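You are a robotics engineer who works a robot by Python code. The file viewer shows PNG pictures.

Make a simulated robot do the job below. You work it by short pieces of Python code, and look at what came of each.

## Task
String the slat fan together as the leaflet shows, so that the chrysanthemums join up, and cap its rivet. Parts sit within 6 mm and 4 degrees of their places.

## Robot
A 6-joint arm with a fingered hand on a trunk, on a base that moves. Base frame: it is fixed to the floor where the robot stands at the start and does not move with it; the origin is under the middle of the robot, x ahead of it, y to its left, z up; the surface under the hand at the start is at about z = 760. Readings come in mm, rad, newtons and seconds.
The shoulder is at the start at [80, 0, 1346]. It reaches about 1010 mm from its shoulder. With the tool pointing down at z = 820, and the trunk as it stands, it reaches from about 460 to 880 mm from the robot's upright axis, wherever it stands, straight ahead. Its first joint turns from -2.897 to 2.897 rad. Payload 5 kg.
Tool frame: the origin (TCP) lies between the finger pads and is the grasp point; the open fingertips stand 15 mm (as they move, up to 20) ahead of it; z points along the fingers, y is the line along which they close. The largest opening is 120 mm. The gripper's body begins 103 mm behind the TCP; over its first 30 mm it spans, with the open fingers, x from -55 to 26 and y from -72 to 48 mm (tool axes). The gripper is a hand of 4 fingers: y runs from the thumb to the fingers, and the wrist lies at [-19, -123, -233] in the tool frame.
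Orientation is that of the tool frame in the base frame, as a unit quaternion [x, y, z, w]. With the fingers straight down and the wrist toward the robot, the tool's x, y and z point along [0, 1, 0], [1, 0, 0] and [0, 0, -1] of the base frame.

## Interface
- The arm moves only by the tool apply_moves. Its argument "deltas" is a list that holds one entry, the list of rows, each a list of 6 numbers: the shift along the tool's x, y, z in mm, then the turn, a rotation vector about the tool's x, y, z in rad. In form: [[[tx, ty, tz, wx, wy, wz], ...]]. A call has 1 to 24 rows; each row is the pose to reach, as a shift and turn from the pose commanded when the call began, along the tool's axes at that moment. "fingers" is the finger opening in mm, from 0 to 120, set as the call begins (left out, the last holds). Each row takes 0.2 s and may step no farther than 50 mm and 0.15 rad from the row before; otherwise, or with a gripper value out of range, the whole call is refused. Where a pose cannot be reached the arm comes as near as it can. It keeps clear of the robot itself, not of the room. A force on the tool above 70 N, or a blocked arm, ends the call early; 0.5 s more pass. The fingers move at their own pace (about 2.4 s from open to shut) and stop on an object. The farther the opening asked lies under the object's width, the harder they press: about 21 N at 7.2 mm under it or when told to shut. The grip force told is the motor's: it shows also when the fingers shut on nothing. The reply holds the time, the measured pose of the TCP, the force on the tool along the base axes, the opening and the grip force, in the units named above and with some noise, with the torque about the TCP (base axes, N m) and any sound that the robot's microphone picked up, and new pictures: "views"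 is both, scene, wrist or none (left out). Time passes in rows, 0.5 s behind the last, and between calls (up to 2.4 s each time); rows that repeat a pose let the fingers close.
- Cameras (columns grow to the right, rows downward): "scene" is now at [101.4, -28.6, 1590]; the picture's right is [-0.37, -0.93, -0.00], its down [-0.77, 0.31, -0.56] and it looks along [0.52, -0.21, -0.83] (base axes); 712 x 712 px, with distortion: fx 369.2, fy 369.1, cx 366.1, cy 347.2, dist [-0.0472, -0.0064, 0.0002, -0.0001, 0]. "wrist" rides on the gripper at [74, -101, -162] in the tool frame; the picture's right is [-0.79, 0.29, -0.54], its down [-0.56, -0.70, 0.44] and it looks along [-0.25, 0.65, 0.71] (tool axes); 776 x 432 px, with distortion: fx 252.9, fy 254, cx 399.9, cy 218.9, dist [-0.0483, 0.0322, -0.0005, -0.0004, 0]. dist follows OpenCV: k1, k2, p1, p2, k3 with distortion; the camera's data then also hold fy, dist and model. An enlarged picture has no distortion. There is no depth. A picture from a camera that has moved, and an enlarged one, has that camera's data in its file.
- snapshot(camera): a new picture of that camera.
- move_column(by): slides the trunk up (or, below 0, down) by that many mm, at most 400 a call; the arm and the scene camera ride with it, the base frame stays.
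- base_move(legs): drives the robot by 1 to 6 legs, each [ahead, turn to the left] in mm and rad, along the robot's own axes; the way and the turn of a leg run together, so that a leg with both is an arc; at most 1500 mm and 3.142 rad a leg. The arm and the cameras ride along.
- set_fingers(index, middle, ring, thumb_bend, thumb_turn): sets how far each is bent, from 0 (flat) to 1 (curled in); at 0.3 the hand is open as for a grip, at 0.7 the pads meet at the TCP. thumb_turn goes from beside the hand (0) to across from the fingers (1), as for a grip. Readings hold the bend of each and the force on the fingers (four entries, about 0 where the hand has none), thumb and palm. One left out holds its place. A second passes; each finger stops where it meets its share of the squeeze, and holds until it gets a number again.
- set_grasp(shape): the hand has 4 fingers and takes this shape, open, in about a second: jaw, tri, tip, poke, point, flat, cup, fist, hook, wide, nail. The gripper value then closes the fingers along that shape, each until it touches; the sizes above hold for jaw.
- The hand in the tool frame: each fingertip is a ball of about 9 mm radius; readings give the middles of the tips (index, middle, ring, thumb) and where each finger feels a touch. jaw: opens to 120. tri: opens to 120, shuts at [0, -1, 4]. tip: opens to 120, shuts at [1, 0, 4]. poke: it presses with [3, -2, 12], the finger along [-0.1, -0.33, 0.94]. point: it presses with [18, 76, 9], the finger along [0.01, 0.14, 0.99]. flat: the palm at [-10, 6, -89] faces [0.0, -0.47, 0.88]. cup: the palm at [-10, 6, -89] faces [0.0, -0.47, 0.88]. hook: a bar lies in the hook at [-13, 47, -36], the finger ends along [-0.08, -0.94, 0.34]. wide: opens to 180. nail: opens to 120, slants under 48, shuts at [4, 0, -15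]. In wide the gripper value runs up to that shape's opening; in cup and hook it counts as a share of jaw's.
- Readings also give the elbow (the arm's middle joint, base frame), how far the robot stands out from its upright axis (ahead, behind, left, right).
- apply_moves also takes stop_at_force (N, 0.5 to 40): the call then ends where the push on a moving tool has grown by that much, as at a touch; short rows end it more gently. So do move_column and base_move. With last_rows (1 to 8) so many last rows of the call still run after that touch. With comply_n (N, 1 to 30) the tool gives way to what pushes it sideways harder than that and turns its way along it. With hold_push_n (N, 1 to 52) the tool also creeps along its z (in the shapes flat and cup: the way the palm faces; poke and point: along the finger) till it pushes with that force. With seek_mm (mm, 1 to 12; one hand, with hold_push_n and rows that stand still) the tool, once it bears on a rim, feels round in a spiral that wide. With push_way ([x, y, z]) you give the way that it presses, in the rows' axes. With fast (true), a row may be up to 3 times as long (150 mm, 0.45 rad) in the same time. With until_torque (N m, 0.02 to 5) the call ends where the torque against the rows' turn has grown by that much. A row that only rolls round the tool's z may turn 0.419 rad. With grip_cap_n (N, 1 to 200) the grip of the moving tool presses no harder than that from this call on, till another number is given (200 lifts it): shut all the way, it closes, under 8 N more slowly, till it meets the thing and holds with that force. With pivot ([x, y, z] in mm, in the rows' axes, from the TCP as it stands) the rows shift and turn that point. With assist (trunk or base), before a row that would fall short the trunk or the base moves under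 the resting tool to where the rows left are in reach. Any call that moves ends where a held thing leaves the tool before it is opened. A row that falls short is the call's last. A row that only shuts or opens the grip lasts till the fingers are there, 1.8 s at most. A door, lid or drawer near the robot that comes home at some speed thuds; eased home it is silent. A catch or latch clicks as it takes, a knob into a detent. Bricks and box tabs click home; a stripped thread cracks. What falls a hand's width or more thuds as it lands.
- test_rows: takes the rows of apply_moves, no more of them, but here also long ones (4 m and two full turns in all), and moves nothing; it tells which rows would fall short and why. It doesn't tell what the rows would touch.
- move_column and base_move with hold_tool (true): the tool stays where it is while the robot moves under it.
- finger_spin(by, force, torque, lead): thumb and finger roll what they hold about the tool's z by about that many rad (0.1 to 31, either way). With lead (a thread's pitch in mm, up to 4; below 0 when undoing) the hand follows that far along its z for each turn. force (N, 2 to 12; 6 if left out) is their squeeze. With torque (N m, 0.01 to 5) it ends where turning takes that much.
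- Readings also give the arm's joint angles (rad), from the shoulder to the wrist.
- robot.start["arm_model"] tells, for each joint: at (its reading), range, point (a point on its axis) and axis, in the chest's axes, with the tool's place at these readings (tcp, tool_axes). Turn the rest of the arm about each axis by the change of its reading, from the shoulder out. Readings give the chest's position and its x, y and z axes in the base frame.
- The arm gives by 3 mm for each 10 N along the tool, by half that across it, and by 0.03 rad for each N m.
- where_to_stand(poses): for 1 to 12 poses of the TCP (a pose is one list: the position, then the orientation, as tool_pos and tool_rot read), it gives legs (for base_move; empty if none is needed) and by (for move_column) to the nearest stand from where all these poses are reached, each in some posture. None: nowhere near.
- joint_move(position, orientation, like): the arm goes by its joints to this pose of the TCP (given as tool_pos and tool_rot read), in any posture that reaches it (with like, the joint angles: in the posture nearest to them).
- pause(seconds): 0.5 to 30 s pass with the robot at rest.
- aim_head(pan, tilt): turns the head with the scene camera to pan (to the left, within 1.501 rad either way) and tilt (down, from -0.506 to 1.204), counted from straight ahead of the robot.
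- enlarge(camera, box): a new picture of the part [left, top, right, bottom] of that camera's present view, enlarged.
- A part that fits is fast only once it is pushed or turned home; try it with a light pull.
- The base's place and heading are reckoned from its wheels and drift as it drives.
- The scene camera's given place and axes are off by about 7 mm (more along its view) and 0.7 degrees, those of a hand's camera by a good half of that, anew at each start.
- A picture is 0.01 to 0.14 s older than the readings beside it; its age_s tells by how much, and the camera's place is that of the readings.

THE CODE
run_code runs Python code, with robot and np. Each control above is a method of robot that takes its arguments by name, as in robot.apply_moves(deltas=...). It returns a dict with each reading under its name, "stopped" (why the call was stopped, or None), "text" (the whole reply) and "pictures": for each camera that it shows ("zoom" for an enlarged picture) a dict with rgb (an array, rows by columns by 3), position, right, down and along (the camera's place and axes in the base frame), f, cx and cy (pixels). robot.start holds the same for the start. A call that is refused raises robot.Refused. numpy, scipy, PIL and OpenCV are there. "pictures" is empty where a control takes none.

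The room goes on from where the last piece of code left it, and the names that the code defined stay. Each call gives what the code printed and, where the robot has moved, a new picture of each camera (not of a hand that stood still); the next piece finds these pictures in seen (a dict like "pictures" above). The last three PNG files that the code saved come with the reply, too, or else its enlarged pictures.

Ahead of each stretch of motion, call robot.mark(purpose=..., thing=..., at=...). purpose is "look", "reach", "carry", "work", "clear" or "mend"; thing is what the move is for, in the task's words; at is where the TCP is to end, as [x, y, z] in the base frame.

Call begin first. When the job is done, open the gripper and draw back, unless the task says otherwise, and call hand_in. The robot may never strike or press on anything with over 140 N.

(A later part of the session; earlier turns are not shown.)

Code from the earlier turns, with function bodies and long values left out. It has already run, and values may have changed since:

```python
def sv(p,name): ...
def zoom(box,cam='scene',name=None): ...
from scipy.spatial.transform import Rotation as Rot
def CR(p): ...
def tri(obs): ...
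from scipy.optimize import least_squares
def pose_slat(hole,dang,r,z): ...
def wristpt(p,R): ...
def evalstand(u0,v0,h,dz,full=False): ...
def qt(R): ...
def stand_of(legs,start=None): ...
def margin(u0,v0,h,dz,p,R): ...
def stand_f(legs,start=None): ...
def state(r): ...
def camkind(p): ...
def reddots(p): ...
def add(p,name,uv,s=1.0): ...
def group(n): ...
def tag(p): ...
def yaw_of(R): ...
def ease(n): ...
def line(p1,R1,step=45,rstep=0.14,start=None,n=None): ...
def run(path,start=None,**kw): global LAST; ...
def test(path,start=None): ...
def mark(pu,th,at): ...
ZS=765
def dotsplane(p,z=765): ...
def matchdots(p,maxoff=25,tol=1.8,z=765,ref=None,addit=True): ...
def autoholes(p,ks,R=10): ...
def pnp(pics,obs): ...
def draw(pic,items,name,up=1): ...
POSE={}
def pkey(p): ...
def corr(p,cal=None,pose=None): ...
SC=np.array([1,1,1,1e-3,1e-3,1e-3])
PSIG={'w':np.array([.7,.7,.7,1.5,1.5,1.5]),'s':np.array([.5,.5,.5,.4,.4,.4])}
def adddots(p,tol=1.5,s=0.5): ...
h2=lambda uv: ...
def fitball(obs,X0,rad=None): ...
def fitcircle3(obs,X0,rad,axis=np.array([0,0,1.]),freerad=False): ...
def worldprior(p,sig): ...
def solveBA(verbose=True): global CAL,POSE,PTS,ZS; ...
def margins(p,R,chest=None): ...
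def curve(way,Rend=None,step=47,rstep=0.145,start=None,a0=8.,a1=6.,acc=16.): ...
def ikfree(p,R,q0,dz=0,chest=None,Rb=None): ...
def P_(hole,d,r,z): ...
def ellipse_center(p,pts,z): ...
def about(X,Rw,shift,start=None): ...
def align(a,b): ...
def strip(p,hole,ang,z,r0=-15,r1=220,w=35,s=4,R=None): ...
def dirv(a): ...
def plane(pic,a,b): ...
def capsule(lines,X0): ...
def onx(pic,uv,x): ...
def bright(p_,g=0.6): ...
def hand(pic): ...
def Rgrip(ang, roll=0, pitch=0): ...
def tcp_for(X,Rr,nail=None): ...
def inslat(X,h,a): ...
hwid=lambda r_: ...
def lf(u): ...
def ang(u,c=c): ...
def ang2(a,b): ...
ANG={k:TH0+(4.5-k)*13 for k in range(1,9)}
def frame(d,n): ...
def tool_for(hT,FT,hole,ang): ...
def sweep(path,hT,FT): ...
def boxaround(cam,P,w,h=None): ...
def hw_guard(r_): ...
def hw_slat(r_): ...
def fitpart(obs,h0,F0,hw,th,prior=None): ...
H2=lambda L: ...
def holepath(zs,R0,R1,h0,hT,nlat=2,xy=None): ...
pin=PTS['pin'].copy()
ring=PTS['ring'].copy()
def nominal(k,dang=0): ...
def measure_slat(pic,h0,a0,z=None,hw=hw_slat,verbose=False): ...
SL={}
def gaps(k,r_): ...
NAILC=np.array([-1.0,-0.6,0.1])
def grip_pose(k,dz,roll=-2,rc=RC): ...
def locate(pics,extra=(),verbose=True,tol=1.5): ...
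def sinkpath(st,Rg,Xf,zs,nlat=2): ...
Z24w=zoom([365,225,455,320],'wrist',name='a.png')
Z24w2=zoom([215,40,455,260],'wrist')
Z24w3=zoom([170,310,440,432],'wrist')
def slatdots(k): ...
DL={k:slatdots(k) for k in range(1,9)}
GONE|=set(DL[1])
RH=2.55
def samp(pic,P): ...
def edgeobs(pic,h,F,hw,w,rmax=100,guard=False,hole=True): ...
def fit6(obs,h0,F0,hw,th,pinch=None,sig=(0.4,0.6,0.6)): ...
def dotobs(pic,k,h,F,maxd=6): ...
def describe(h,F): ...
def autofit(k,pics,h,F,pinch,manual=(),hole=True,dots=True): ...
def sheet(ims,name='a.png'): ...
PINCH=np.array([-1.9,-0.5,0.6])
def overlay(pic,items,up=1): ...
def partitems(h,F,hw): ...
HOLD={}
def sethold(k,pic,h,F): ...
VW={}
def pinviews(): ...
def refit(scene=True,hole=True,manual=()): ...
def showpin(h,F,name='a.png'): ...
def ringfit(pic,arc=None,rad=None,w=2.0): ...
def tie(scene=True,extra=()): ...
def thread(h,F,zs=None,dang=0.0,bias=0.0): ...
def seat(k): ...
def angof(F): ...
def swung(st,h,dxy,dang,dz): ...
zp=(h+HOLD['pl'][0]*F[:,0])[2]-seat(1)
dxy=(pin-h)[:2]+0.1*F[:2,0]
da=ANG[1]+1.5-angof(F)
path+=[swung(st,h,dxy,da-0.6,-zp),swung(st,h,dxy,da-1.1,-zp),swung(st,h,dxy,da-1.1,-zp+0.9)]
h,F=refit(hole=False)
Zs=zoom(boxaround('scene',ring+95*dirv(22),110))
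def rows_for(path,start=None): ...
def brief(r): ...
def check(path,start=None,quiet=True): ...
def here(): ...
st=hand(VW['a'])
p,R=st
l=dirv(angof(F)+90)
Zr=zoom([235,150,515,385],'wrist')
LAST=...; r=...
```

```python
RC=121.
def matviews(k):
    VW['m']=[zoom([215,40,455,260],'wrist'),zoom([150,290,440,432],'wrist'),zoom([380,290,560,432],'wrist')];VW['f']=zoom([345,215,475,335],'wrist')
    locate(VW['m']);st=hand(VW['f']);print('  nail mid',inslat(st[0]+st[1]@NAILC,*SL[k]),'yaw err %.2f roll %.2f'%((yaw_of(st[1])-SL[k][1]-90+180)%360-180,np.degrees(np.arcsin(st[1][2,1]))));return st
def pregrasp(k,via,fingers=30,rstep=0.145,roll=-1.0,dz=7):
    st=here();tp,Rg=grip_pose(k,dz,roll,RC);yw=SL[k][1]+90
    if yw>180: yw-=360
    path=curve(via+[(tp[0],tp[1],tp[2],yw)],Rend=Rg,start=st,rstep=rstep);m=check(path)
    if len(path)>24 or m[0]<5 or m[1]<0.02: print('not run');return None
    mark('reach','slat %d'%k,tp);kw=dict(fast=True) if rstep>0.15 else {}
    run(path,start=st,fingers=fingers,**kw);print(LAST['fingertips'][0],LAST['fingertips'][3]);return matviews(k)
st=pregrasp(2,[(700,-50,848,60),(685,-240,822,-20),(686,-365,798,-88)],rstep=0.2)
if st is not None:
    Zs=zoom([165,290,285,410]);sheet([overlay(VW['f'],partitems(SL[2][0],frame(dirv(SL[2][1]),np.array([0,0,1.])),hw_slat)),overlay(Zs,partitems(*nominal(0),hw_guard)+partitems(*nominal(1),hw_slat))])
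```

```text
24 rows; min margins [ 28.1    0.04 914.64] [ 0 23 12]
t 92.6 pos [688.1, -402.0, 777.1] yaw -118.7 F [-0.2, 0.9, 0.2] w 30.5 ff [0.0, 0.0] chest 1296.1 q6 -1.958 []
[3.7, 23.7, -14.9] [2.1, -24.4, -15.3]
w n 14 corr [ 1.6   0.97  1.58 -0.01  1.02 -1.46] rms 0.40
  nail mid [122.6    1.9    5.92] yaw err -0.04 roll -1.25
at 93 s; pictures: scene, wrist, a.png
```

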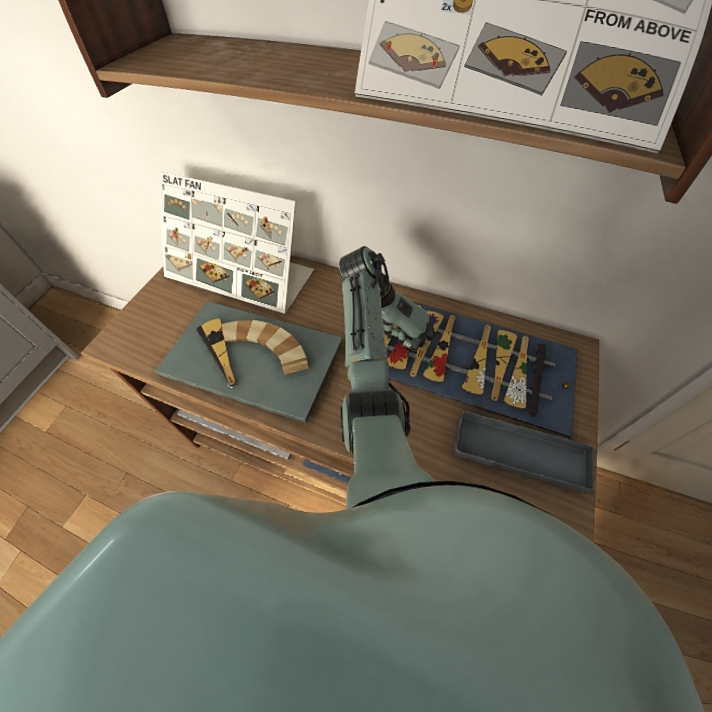

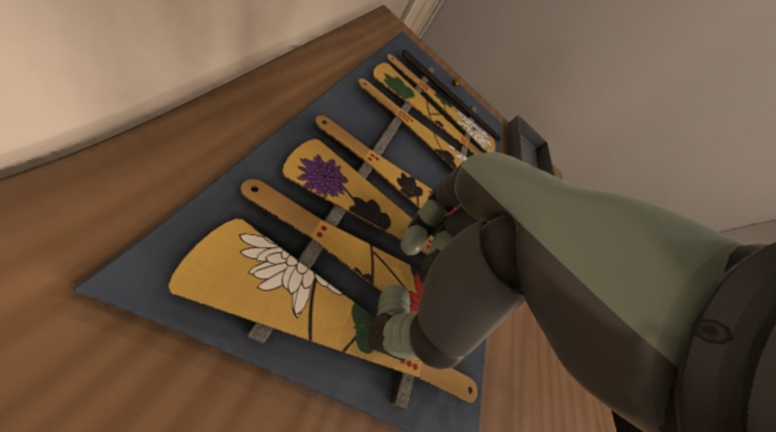

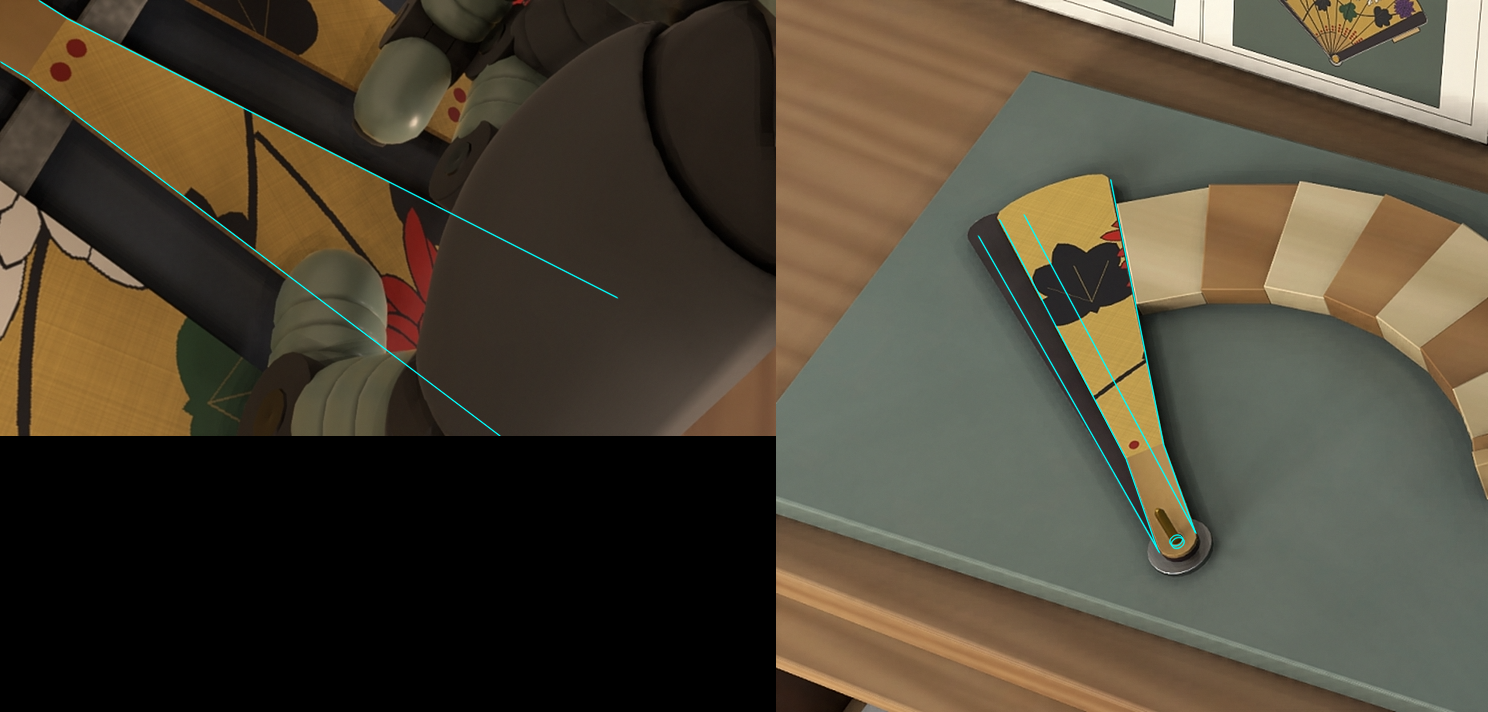

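```python
PSIG['w']=np.array([1.5,1.5,1.5,3,3,3.])
locate(VW['m']+[VW['f']]);st=hand(VW['f']);print('nail mid',inslat(st[0]+st[1]@NAILC,*SL[2]))
def flat(k): return SL[k][0].copy(),frame(dirv(SL[k][1]),np.array([0,0,1.]))
for k in (2,5):
    h,F=autofit(k,VW['m']+[VW['f']],*flat(k),None);print(k,h-SL[k][0],F.T@(st[0]+st[1]@NAILC-h))
```

```text
w n 18 corr [ 1.31  0.92  1.55 -0.2   2.2  -2.14] rms 0.42
nail mid [122.56   1.87   5.95]
hole-pin [ 177.17 -495.2   -34.31] ang 150.91 pitch 0.71 roll -0.03 | med 0.14 sd [0.17 0.31 0.57] {'w:pt': 4, 'w:hole': 20, 'w:end': 9, 'w:L': 37, 'w:R': 28}
2 [0.19 0.3  0.67] [122.61   3.02   3.75]
hole-pin [  19.49 -352.82  -32.13] ang -28.62 pitch 1.76 roll -1.38 | med 0.20 sd [1.71 0.41 1.75] {'w:pt': 4, 'w:L': 43, 'w:hole': 20, 'w:end': 9, 'w:R': 5}
5 [ 3.08 -0.46  2.84] [ 84.09 -51.46  -0.72]
at 93 s; pictures: none, as the robot has not moved
```

```python
def pick(k,st,depth=-2.1,roll=-1.0,lat=0.0,cap=5):
    h1,a1=SL[k];z0=(st[0]+st[1]@NAILC)[2]-ZS
    path=sinkpath(st,Rgrip(a1,roll),h1+RC*dirv(a1)+lat*dirv(a1+90),[z0-1.2,min(z0-3,3.2),1.2,-0.5,depth+0.7,depth])
    mark('reach','slat %d'%k,path[-1][0]);run(path,start=st,stop_at_force=2)
    st=matviews(k);q=inslat(st[0]+st[1]@NAILC,*SL[k])
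    if q[2]>-1.3 or abs(q[1]-lat)>1.6: print('check depth');return None
    global LAST
    LAST=robot.apply_moves(deltas=[[[0]*6]],fingers=0,grip_cap_n=cap);brief(LAST);print(LAST['fingertips'][0],LAST['fingertips'][3])
    GONE.update(DL[k]);st=matviews(k);VW['h']=zoom([225,160,375,260],'wrist')
    p,R=st;h,F=flat(k);pl=F.T@(p+R@PINCH-h);pl[1]=0.5
    h,F=autofit(k,[VW['h'],VW['f']],h,F,(p+R@PINCH,pl))
    sethold(k,VW['h'],h,F);print('  in hand',HOLD['hT'],'pinch',HOLD['pl'])
    sheet([overlay(VW['h'],partitems(h,F,hw_slat)),overlay(VW['f'],partitems(h,F,hw_slat))]);return st
st=pick(2,st)
```

```text
t 94.0 pos [689.3, -400.5, 771.1] yaw -118.6 F [-0.2, 0.8, -0.1] w 30.5 ff [0.0, 0.1] chest 1296.1 q6 -1.939 []
w n 10 corr [ 0.67  1.13  2.28  0.63  4.5  -3.07] rms 0.77
  nail mid [120.51   0.16  -1.14] yaw err 0.06 roll -0.96
check depth
at 94 s; pictures: scene, wrist, 297_zoom.png, 298_zoom.png, 299_zoom.png
```

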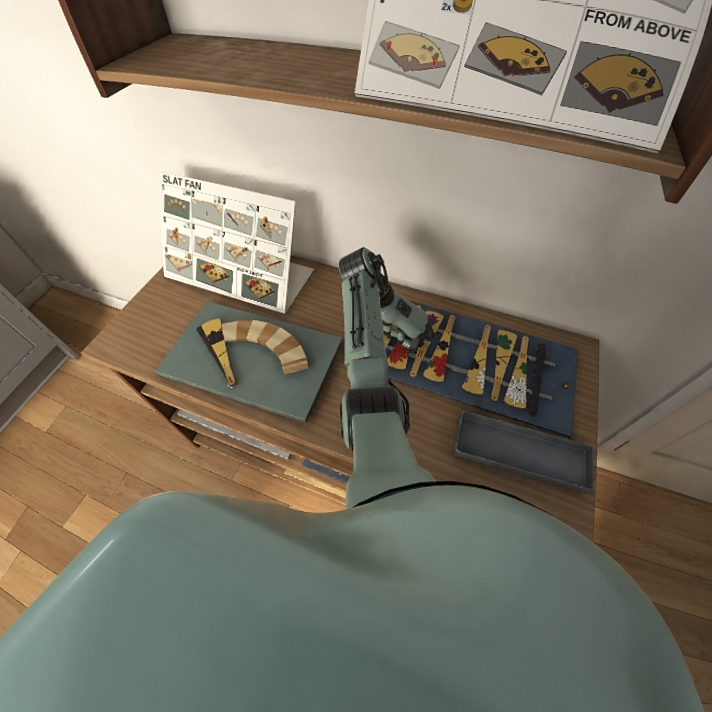

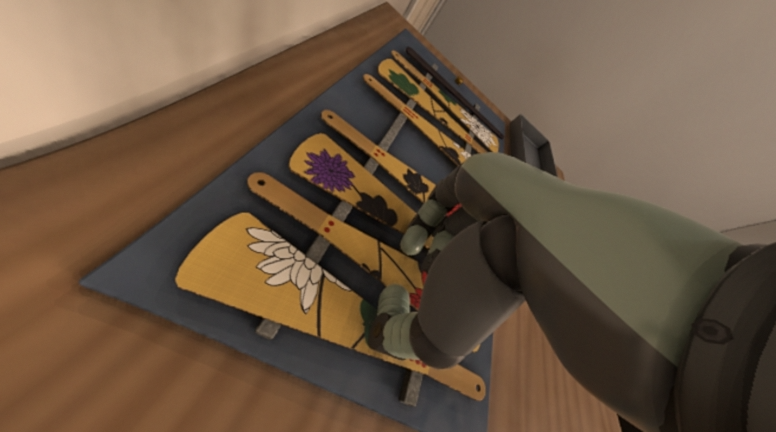

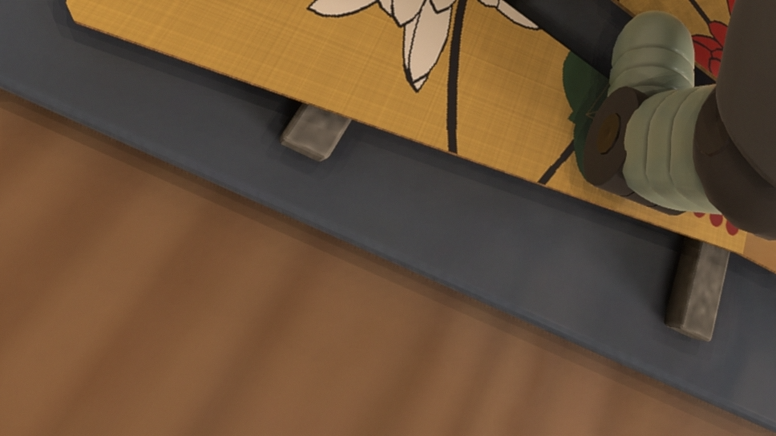

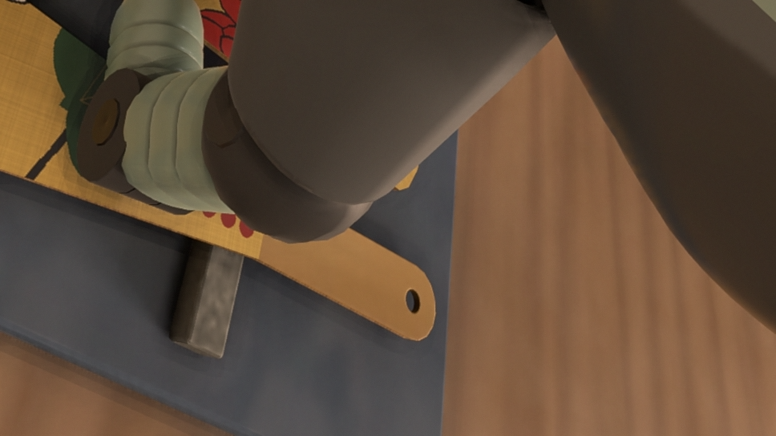

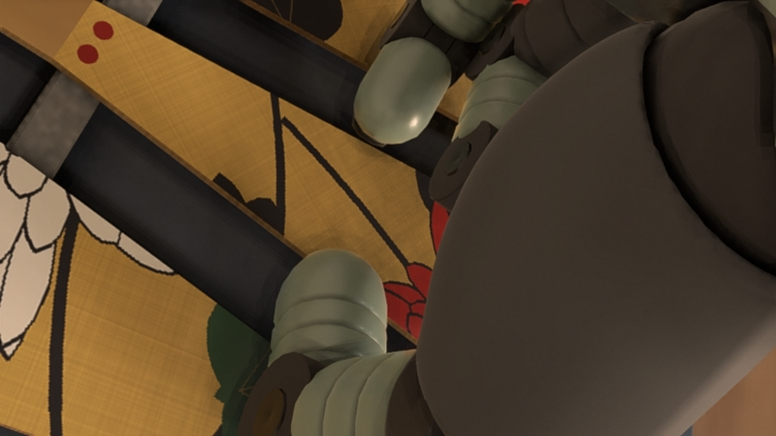

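```python
LEFT={2,3,4,5,6,7,8}
def locate2(pics,parts=None,verbose=True,ws=(1.2,0.6)):
    k=pkey(pics[0]);parts=[flat(j) for j in sorted(LEFT)] if parts is None else parts
    for w in ws:
        groups=[]
        for h,F in parts:
            for pp in pics:
                eo=edgeobs(pp,h,F,hw_slat,w,rmax=196)
                if eo:
                    uv=np.array([o[2][0] for o in eo]);d=np.c_[(uv[:,0]-pp['cx'])/pp['f'],(uv[:,1]-pp['cy'])/pp['f'],np.ones(len(uv))]
                    groups.append((h,F,d/np.linalg.norm(d,axis=1)[:,None],np.array([o[1] for o in eo]),pp['f']))
        def f(x):
            q=corr(pics[0],pose={k:x*SC});Rc=CR(q);res=[]
            for h,F,d,Ke,ff in groups:
                ol=F.T@(q['position']-h);vl=d@Rc@F;t=-ol[2]/vl[:,2];P=ol+t[:,None]*vl;rr=np.hypot(P[:,0],P[:,1])
                e=np.where(Ke=='hole',rr-RH,np.where(Ke=='end',rr-7.9,np.where(Ke=='L',P[:,1]-hw_slat(P[:,0]),P[:,1]+hw_slat(P[:,0]))));res.append(e*np.minimum(ff/t*0.6,4)*np.minimum(1,-vl[:,2]*1.5))
            return np.r_[np.concatenate(res),x/PSIG[k[0]]]
        s=least_squares(f,POSE.get(k,np.zeros(6))/SC,loss='cauchy',f_scale=0.5);POSE[k]=s.x*SC
    if verbose: print('  edges',len(s.fun),'corr',s.x,'med %.2f'%np.median(np.abs(s.fun)))
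locate2(VW['m']+[VW['f']]);st=hand(VW['f']);print('nail mid',inslat(st[0]+st[1]@NAILC,*SL[2]))
# the same for slat 1's grip depth, as a reference
k1=pkey(Z24w);old=POSE[k1].copy();locate2([Z24w,Z24w2,Z24w3],[flat(j) for j in range(1,9)]);s1=hand(Z24w);print('slat 1 ref',inslat(s1[0]+s1[1]@NAILC,*SL[1]))
Zm=zoom([440,305,560,425])
for j in (7,4,6): hh,aa,_,n=measure_slat(Zm,*SL[j]);print(j,hh-SL[j][0],aa-SL[j][1],n)
Zm=zoom([380,285,500,405]);hh,aa,_,n=measure_slat(Zm,*SL[3]);print(3,hh-SL[3][0],aa-SL[3][1],n)
sheet([overlay(VW['m'][0],sum([partitems(*flat(j),hw_slat) for j in LEFT],[]))])
```

```text
edges 602 corr [ 1.49  1.61  1.88  1.25  1.47 -0.84] med 0.13
nail mid [120.72  -0.29  -0.96]
  edges 416 corr [ 0.38 -0.81  1.83 -0.06 -0.1  -0.59] med 0.10
slat 1 ref [116.78   1.11  -2.13]
7 [-0.09 -0.16  0.  ] -0.008271053968940123 274
4 [-0.08 -0.14  0.  ] 0.0002910763094412516 331
6 [-0.09 -0.16  0.  ] -0.020830824006225157 247
3 [-0.16 -0.29  0.  ] -0.017653491147513023 326
at 94 s; pictures: a.png
```

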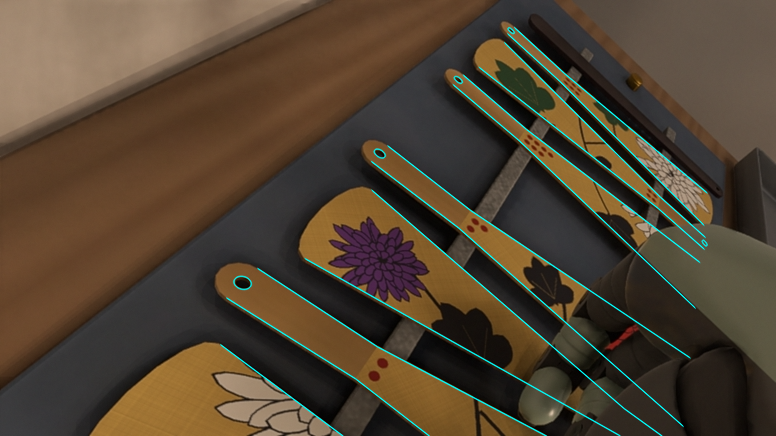

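```python
def matviews(k,dots=True):
    VW['m']=[zoom([215,40,455,260],'wrist'),zoom([150,290,440,432],'wrist'),zoom([380,290,560,432],'wrist')];VW['f']=zoom([345,215,475,335],'wrist')
    if dots:
        try: locate(VW['m'])
        except Exception as e: print('locate',e)
    locate2(VW['m']+[VW['f']])
    st=hand(VW['f']);print('  nail mid',inslat(st[0]+st[1]@NAILC,*SL[k]),'yaw err %.2f roll %.2f'%((yaw_of(st[1])-SL[k][1]-90+180)%360-180,np.degrees(np.arcsin(st[1][2,1]))));return st
def grip(k,cap=5):
    global LAST
    LAST=robot.apply_moves(deltas=[[[0]*6]],fingers=0,grip_cap_n=cap);brief(LAST);print(LAST['fingertips'][0],LAST['fingertips'][3])
    GONE.update(DL[k]);LEFT.discard(k);st=matviews(k);VW['h']=zoom([225,160,375,260],'wrist')
    p,R=st;h,F=flat(k);pl=F.T@(p+R@PINCH-h);pl[1]=0.5
    h,F=autofit(k,[VW['h'],VW['f']],h,F,(p+R@PINCH,pl))
    sethold(k,VW['h'],h,F);print('  in hand',HOLD['hT'],'pinch',HOLD['pl'])
    sheet([overlay(VW['h'],partitems(h,F,hw_slat)),overlay(VW['f'],partitems(h,F,hw_slat))]);return st
st=matviews(2)
q=inslat(st[0]+st[1]@NAILC,*SL[2])
```

```text
w n 12 corr [ 0.34  1.05  2.49  0.51  5.92 -3.47] rms 2.38
  edges 605 corr [ 1.44  1.59  1.91  1.21  1.67 -0.87] med 0.13
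  nail mid [120.71  -0.27  -0.98] yaw err 0.06 roll -1.00
at 94 s; pictures: 304_zoom.png, 305_zoom.png, 306_zoom.png
```

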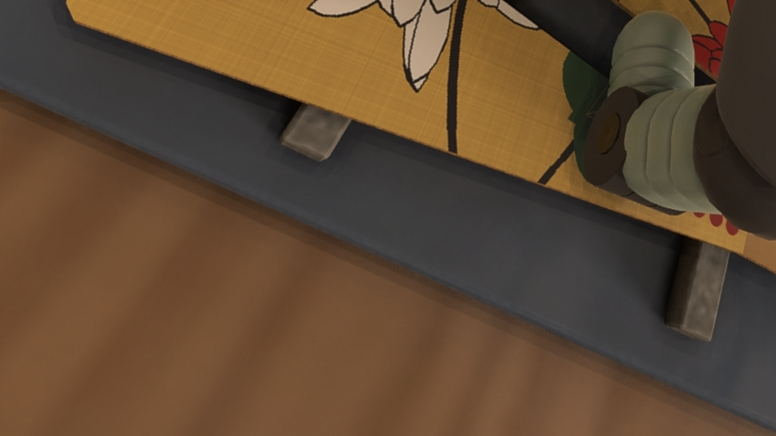

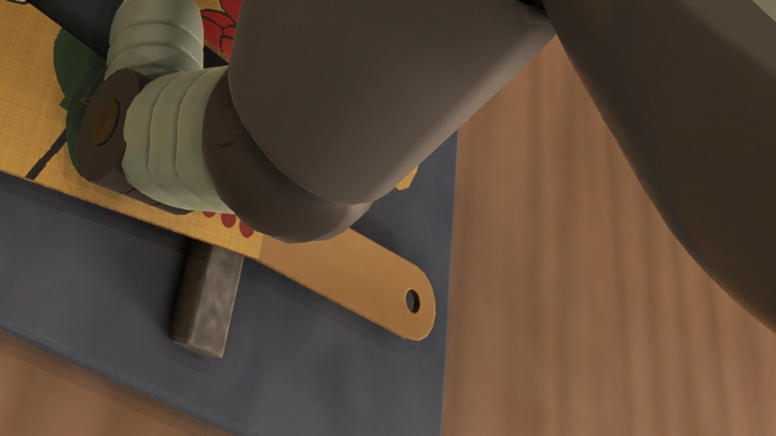

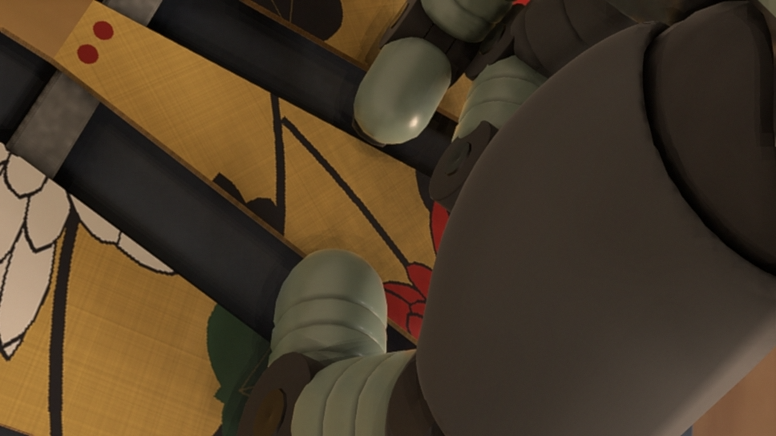

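```python
p,R=st
path=[(p+[0,0,-1.25],R)]
mark('reach','slat 2',path[-1][0]);run(path,start=st,stop_at_force=2.5)
st=matviews(2,dots=False);q=inslat(st[0]+st[1]@NAILC,*SL[2])
if q[2]<-1.4 and abs(q[1])<1.6: st=grip(2)
```

```text
t 94.7 pos [689.7, -401.9, 768.8] yaw -118.6 F [-0.2, 0.3, 0.2] w 30.6 ff [0.2, 0.0] chest 1296.1 q6 -1.936 []
  edges 601 corr [1.05 0.76 1.13 1.32 0.68 0.51] med 0.12
  nail mid [120.37   0.26  -2.53] yaw err 0.08 roll -1.02
t 95.8 pos [689.5, -401.9, 768.7] yaw -118.6 F [0.6, 0.9, -0.4] w 24.9 ff [6.9, 4.6] chest 1296.1 q6 -1.936 ['mean force: [0.17, 0.13, 0.28]', 'touch: [[2.3, 15.2, -8.3], -, -, [-2.8, -16.5, -7.1]]']
[4.5, 21.1, -15.8] [2.8, -22.9, -15.9]
w n 8 corr [ 0.67 -0.1   1.44 -0.22  1.4   0.31] rms 0.21
  edges 493 corr [0.97 0.44 1.28 0.88 0.89 0.72] med 0.12
  nail mid [120.4    0.58  -2.56] yaw err 0.05 roll -1.04
hole-pin [ 178.25 -491.79  -34.58] ang 153.18 pitch -0.08 roll 0.57 | med 0.16 sd [0.08 0.17 0.29] {'w:pt': 4, 'w:hole': 20, 'w:end': 9, 'w:L': 36, 'w:R': 31}
  in hand [118.74  -4.98  -2.44] pinch [120.71   0.5   -3.3 ]
at 96 s; pictures: scene, wrist, a.png
```

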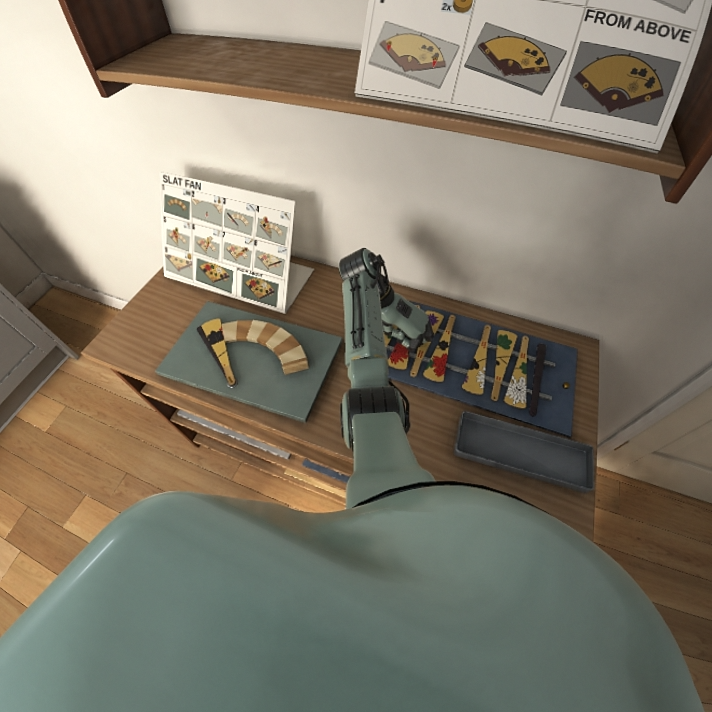

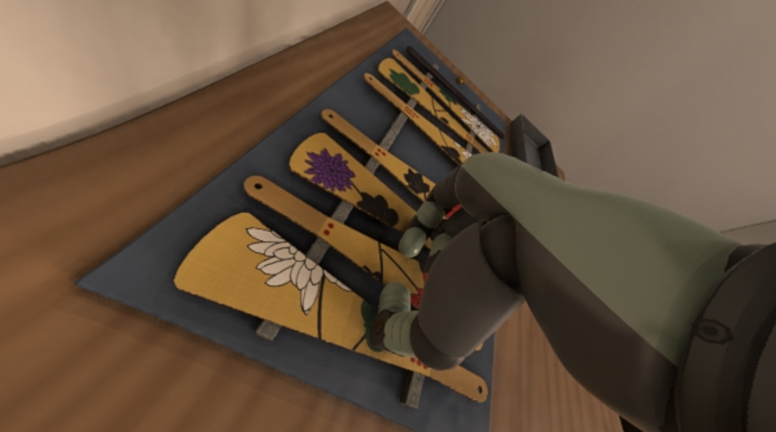

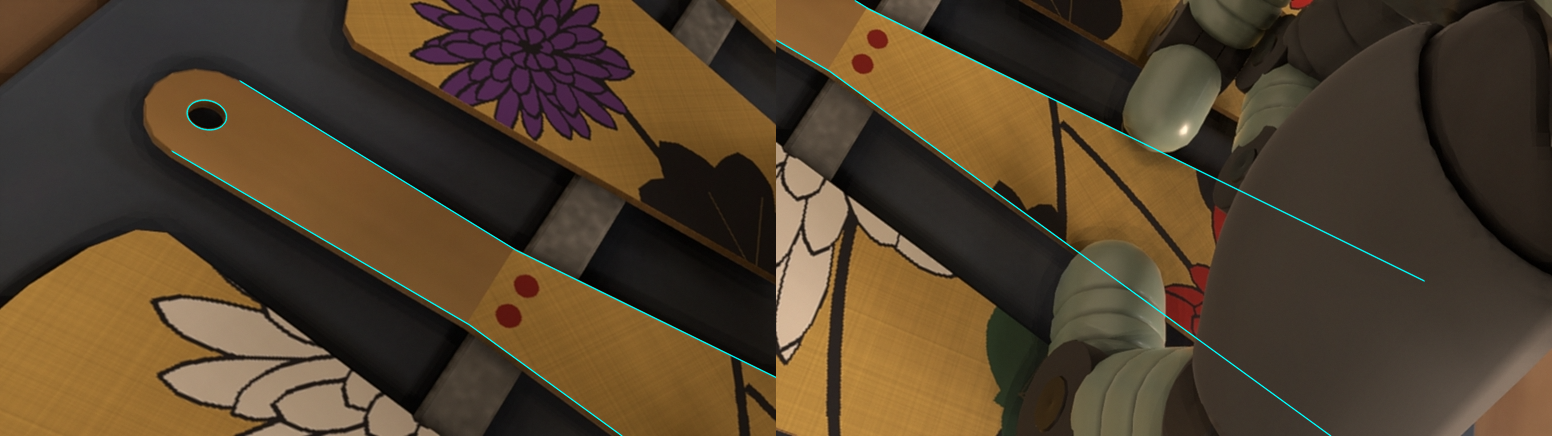

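```python
st=here();p,R=st
tp,Rt=tool_for(HOLD['hT'],HOLD['FT'],pin+[0,0,8],ANG[2]+0.6)
print(p,yaw_of(R),tp,yaw_of(Rt))
y0=yaw_of(R)
way=[(p[0],p[1],p[2]+14,y0+0.5),(p[0]-6,p[1]+15,p[2]+34,y0+22),(665,-290,826,-40),(655,-170,830,35),(690,-30,826,85),(tp[0],tp[1],tp[2],yaw_of(Rt))]
for rs in (0.145,0.19,0.21):
    path=curve(way,Rend=Rt,start=st,rstep=rs);print(rs,len(path))
path=curve(way,Rend=Rt,start=st,rstep=0.2)
check(path)
np.set_printoptions(precision=1,suppress=True,linewidth=160)
print(np.c_[[q[0] for q in path],[yaw_of(q[1]) for q in path],sweep(path,HOLD['hT'],HOLD['FT'])])
np.set_printoptions(precision=2,suppress=True,linewidth=160)
print(robot.test_rows(deltas=[rows_for(path,st)])['text'][:600])
```

```text
[ 685.76 -401.58  770.49] -118.66787253950608 [731.8   53.64 813.22] 95.4024311693062
0.145 30
0.19 25
0.21 23
24 rows; min margins [ 29.57   0.03 906.98] [23  1 11]
[[ 685.8 -401.6  778.2 -118.5   36.2  912.5  781.    39.4  702.6  780.8]
 [ 684.8 -399.5  792.9 -114.2   25.9  910.1  795.8   44.8  701.   795.5]
 [ 682.1 -393.1  799.9 -104.9    2.5  901.3  802.8   55.1  698.   802.5]
 [ 679.  -383.7  806.2  -93.8  -25.8  886.2  809.    64.7  696.7  808.8]
 [ 675.8 -368.4  812.2  -82.8  -57.4  864.4  815.    67.7  695.7  814.8]
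 [ 672.7 -349.   817.3  -71.8  -89.9  837.2  820.1   65.1  695.5  819.9]
 [ 669.7 -328.   821.4  -60.8 -120.7  806.5  824.2   58.6  697.   824. ]
 [ 667.  -307.2  824.4  -49.8 -147.7  773.8  827.2   49.2  700.7  827. ]
 [ 664.8 -288.   826.1  -38.8 -169.4  740.9  828.9   37.8  706.7  828.7]
 [ 662.8 -270.7  827.1  -27.7 -185.   708.4  829.9   24.9  714.4  829.8]
 [ 660.8 -254.5  828.   -16.7 -195.4  676.5  830.8    9.5  722.5  830.6]
 [ 658.9 -238.6  828.7   -5.7 -201.4  645.9  831.5   -9.1  730.2  831.3]
 [ 657.3 -222.2  829.3    5.3 -203.9  617.   832.1  -31.2  736.5  831.9]
 [ 656.  -204.6  829.7   16.3 -204.   590.5  832.5  -57.3  740.8  832.4]
 [ 655.2 -185.2  829.9   27.3 -202.9  566.7  832.7  -87.7  742.2  832.6]
 [ 655.2 -162.9  830.    38.4 -202.4  545.9  832.7 -122.9  740.3  832.7]
 [ 658.3 -138.5  829.7   49.4 -203.6  531.   832.5 -162.7  737.   832.4]
 [ 664.3 -111.8  829.1   60.4 -207.3  521.9  831.9 -206.5  731.9  831.8]
 [ 673.   -81.6  828.2   71.4 -215.5  517.9  830.9 -254.8  724.2  830.9]
 [ 685.5  -43.3  826.6   82.3 -233.6  517.8  829.4 -311.2  713.   829.3]
 [ 701.8   -1.3  823.2   89.8 -264.4  519.7  825.9 -366.7  703.1  825.9]
 [ 718.5   30.7  817.7   93.8 -293.4  524.1  820.4 -408.3  699.9  820.4]
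 [ 728.9   48.7  814.2   95.2 -311.9  526.6  816.9 -431.   699.5  816.9]
 [ 731.8   53.6  813.2   95.4 -317.2  527.1  815.9 -437.   699.6  815.9]]
every row is in reach
fingertips at the last pose, as now bent (base frame): [[731.0, 75.0, 828.0], [749.0, 51.0, 875.0], [771.0, 51.0, 885.0], [736.0, 31.0, 830.0]]
at 96 s; pictures: scene, wrist
```

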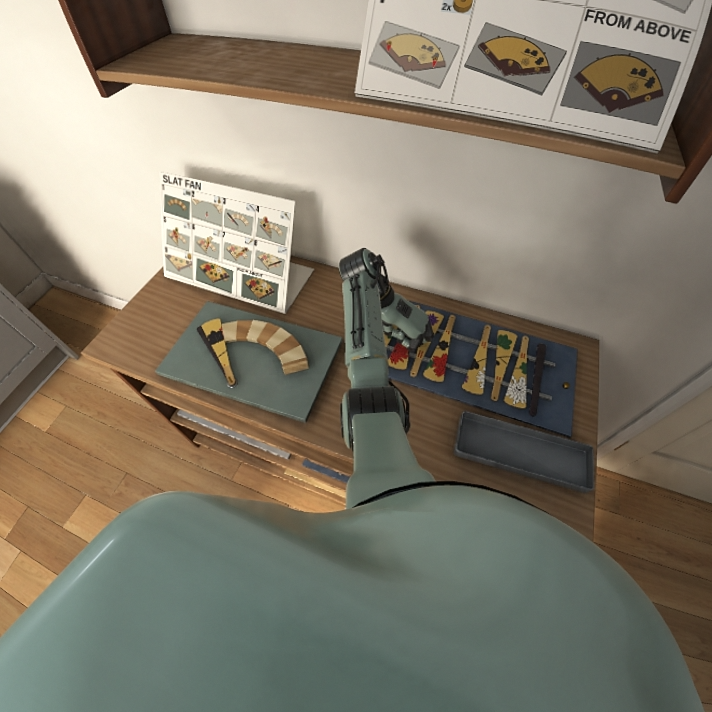

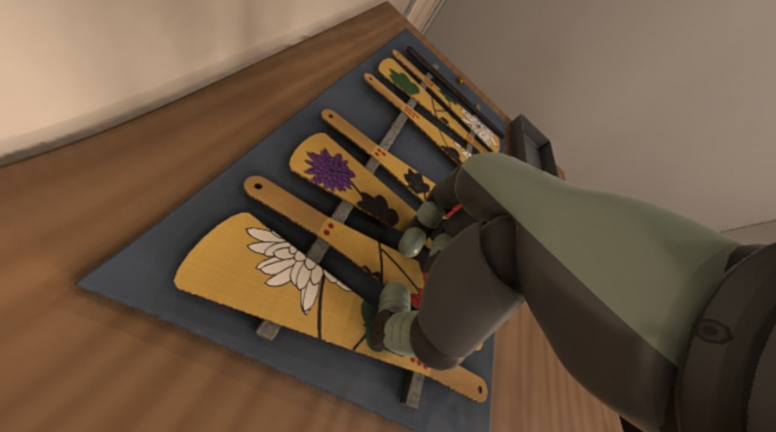

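```python
mark('carry','slat 2',tp);run(path,start=st,fast=True)
pinviews();tie();h,F=refit();sethold(2,VW['a'],h,F);showpin(h,F)
```

```text
t 101.1 pos [736.7, 52.9, 812.7] yaw 95.4 F [0.0, 0.7, -0.4] w 23.1 ff [8.5, 4.2] chest 1296.1 q6 -1.503 ['touch: [[0.7, 14.2, -8.5], -, -, [-2.3, -17.3, -5.8]]']
  ring a [-0.27  0.19] 35 0.05   ring s [-0.14 -0.15] 40 0.05 
hole-pin [  6.49 -12.69  24.51] ang 13.54 pitch -8.05 roll -1.22 | med 0.51 sd [0.18 0.33 0.72] {'w:pt': 1, 'w:hole': 4, 'w:R': 6, 'w:L': 1, 's:end': 1, 's:R': 11, 's:L': 11}
  in hand [117.73 -18.83 -16.59] was [118.74  -4.98  -2.44] pinch [122.23   0.79  -1.4 ]
scene crop origin 103 144 pred pin w [401.17 179.23] s [363.04 444.42]
at 101 s; pictures: scene, wrist, a.png
```

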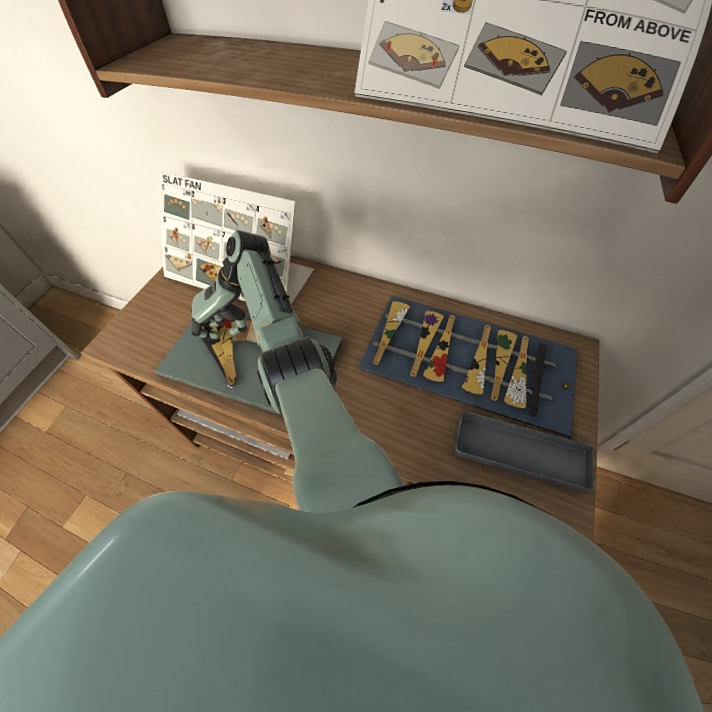

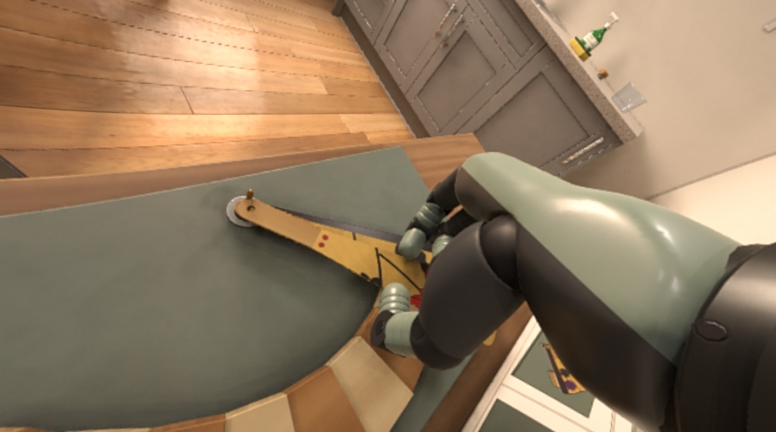

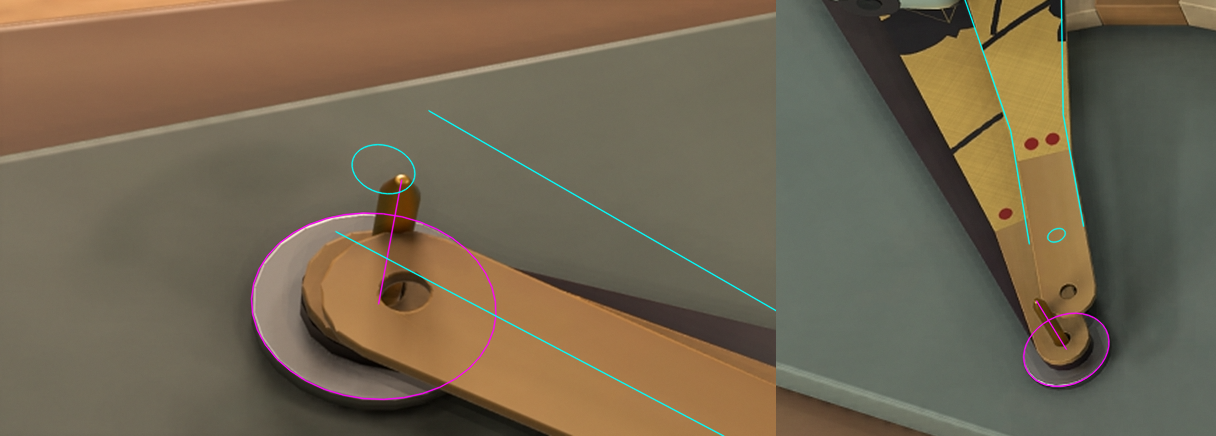

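```python
sheet([VW['b']['rgb'],VW['c']['rgb']]);sv(VW['s'],'b.png')
```

```text
at 101 s; pictures: a.png, b.png
```

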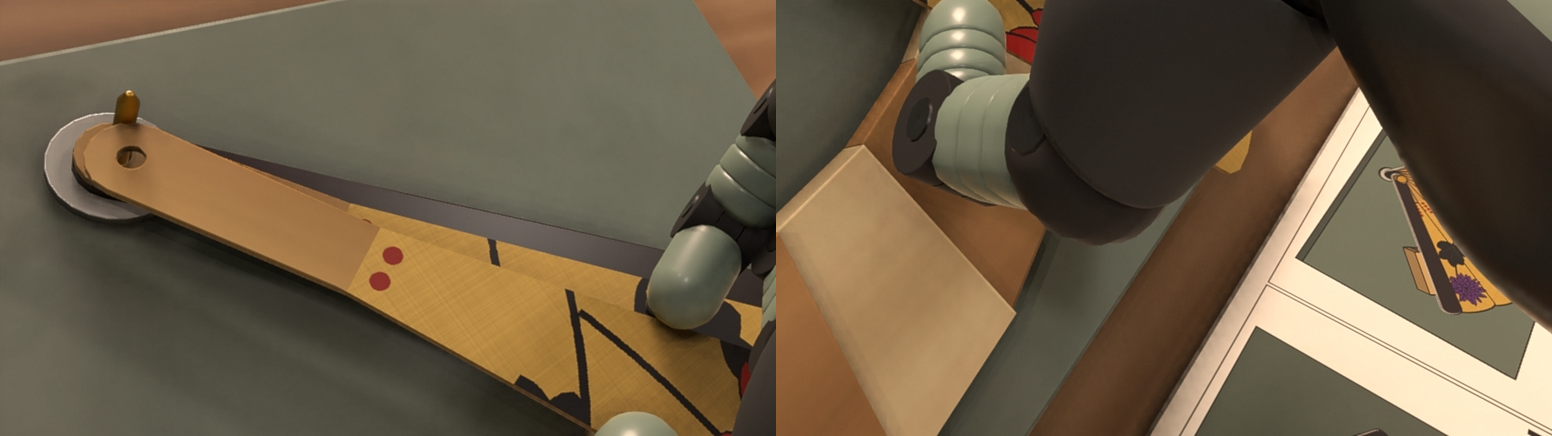

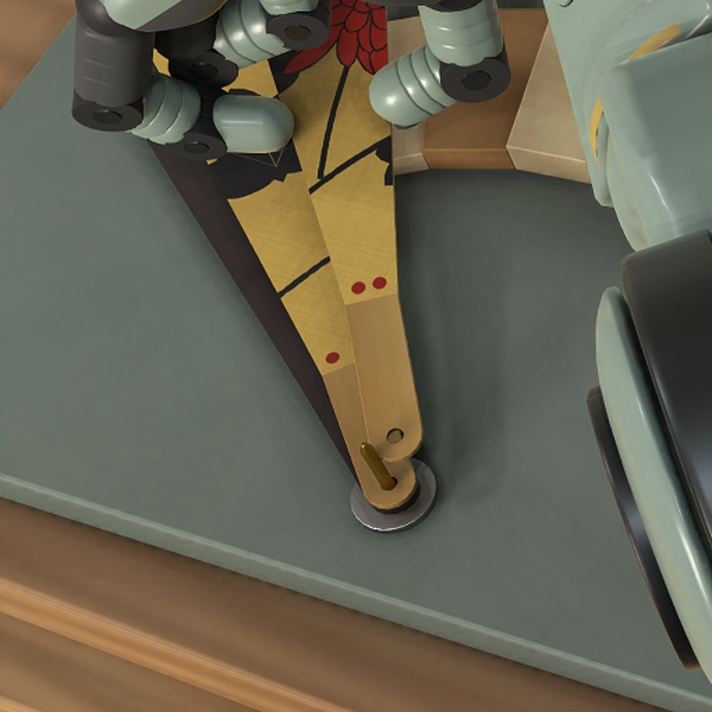

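```python
X,e=tri([(corr(VW['a']),(406,292)),(corr(VW['s']),(395,436))]);print(X-pin,e)
def refit_from(X,pl=None,scene=True,manual=()):
    k=HOLD['k'];p,R=hand(VW['a']);P=p+R@PINCH;pl=np.array([121,0.5,-3.0]) if pl is None else pl
    d=P-X+[0,0,-pl[2]];d/=np.linalg.norm(d);y=np.cross([0,0,1],d);y/=np.linalg.norm(y);F=np.c_[d,y,np.cross(d,y)]
    h,F=autofit(k,[VW['a'],VW['b']]+([VW['s']] if scene else []),X,F,(P,pl),manual=manual)
    print('  in hand',R.T@(h-p),'pinch',F.T@(P-h));return h,F
h,F=refit_from(X,manual=[(VW['a'],(0,0,0),[(406,292)]),(VW['s'],(0,0,0),[(395,436)])]);showpin(h,F)
sheet([overlay(VW['b'],partitems(h,F,hw_slat)),overlay(VW['s'],partitems(h,F,hw_slat))[:436]],'b.png')
```

```text
[ 7.09 -6.4  -8.5 ] [np.float64(0.056143181849263236), np.float64(0.056143181849246035)]
hole-pin [ 7.15 -6.51 -7.98] ang 10.25 pitch 8.21 roll 2.31 | med 0.22 sd [0.06 0.08 0.16] {'w:pt': 3, 's:pt': 3, 'w:hole': 40, 'w:end': 13, 'w:L': 14, 'w:R': 26, 's:hole': 19, 's:end': 7, 's:R': 21, 's:L': 9}
  in hand [116.26 -11.95  15.73] pinch [119.62   1.59  -3.22]
scene crop origin 103 144 pred pin w [401.17 179.23] s [363.04 444.42]
at 101 s; pictures: a.png, b.png
```

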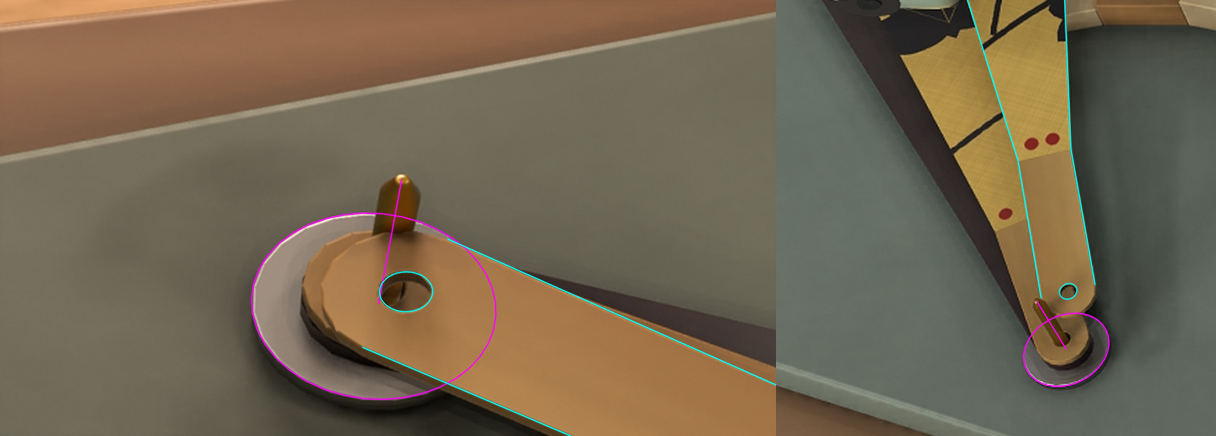

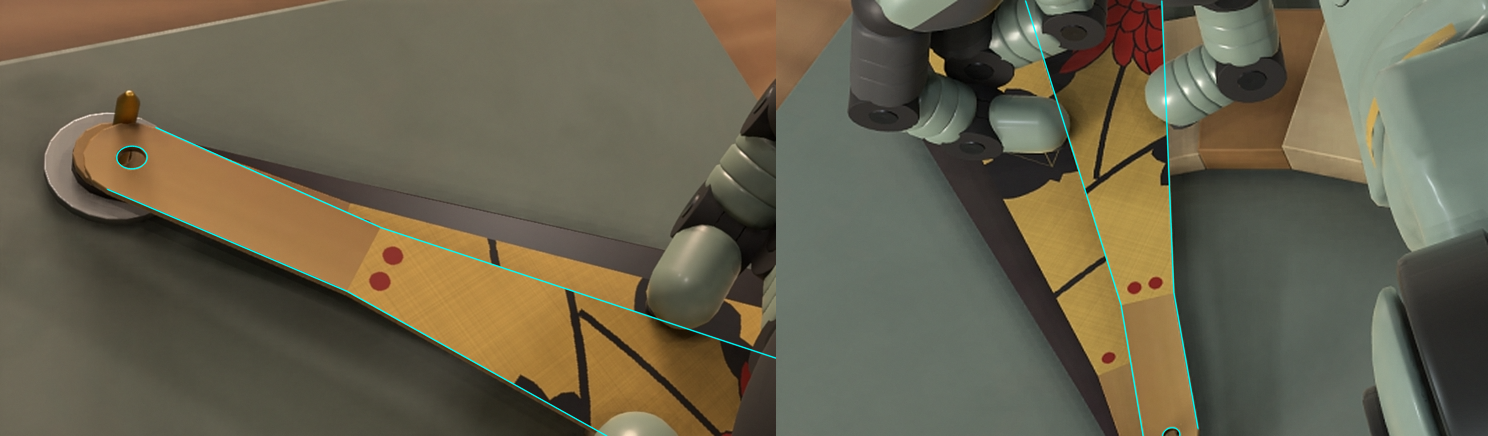

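```python
sethold(2,VW['a'],h,F);st=hand(VW['a']);p,R=st
a_now=angof(F) if False else np.degrees(np.arctan2(F[1,0],F[0,0]));dang=ANG[2]+0.6-a_now
away=(h-pin)[:2];away/=np.linalg.norm(away);tot=(pin-h)[:2]
path=[swung(st,h,0.6*away,0,3),swung(st,h,0.8*away,0,9),swung(st,h,0.1*tot,0.1*dang,14),swung(st,h,0.7*tot,0.7*dang,15.5),swung(st,h,tot,dang,15.5)]
check(path)
mark('mend','slat 2',path[-1][0]);run(path,start=st)
pinviews();tie();h,F=refit();showpin(h,F)
```

```text
5 rows; min margins [  25.55    0.45 1053.99] [0 4 4]
t 102.5 pos [731.1, 53.4, 829.5] yaw 92.0 F [0.2, 0.3, 0.2] w 22.7 ff [10.7, 4.5] chest 1296.1 q6 -1.55 ['touch: [[2.6, 16.2, -7.8], -, -, [-2.1, -17.0, -6.7]]']
  ring a [-0.36  0.45] 32 0.05   ring s [ 0.05 -0.01] 40 0.05 
hole-pin [0.3  2.51 6.36] ang 6.24 pitch 9.28 roll 1.75 | med 0.21 sd [0.05 0.08 0.16] {'w:pt': 2, 's:pt': 2, 'w:hole': 40, 'w:end': 18, 'w:L': 33, 'w:R': 33, 's:hole': 20, 's:end': 9, 's:L': 15, 's:R': 21}
  in hand [116.5   -9.97  18.76] was [116.26 -11.95  15.73] pinch [120.12   1.07  -2.7 ]
scene crop origin 111 151 pred pin w [395.15 188.59] s [371.4  451.22]
at 103 s; pictures: scene, wrist, a.png
```

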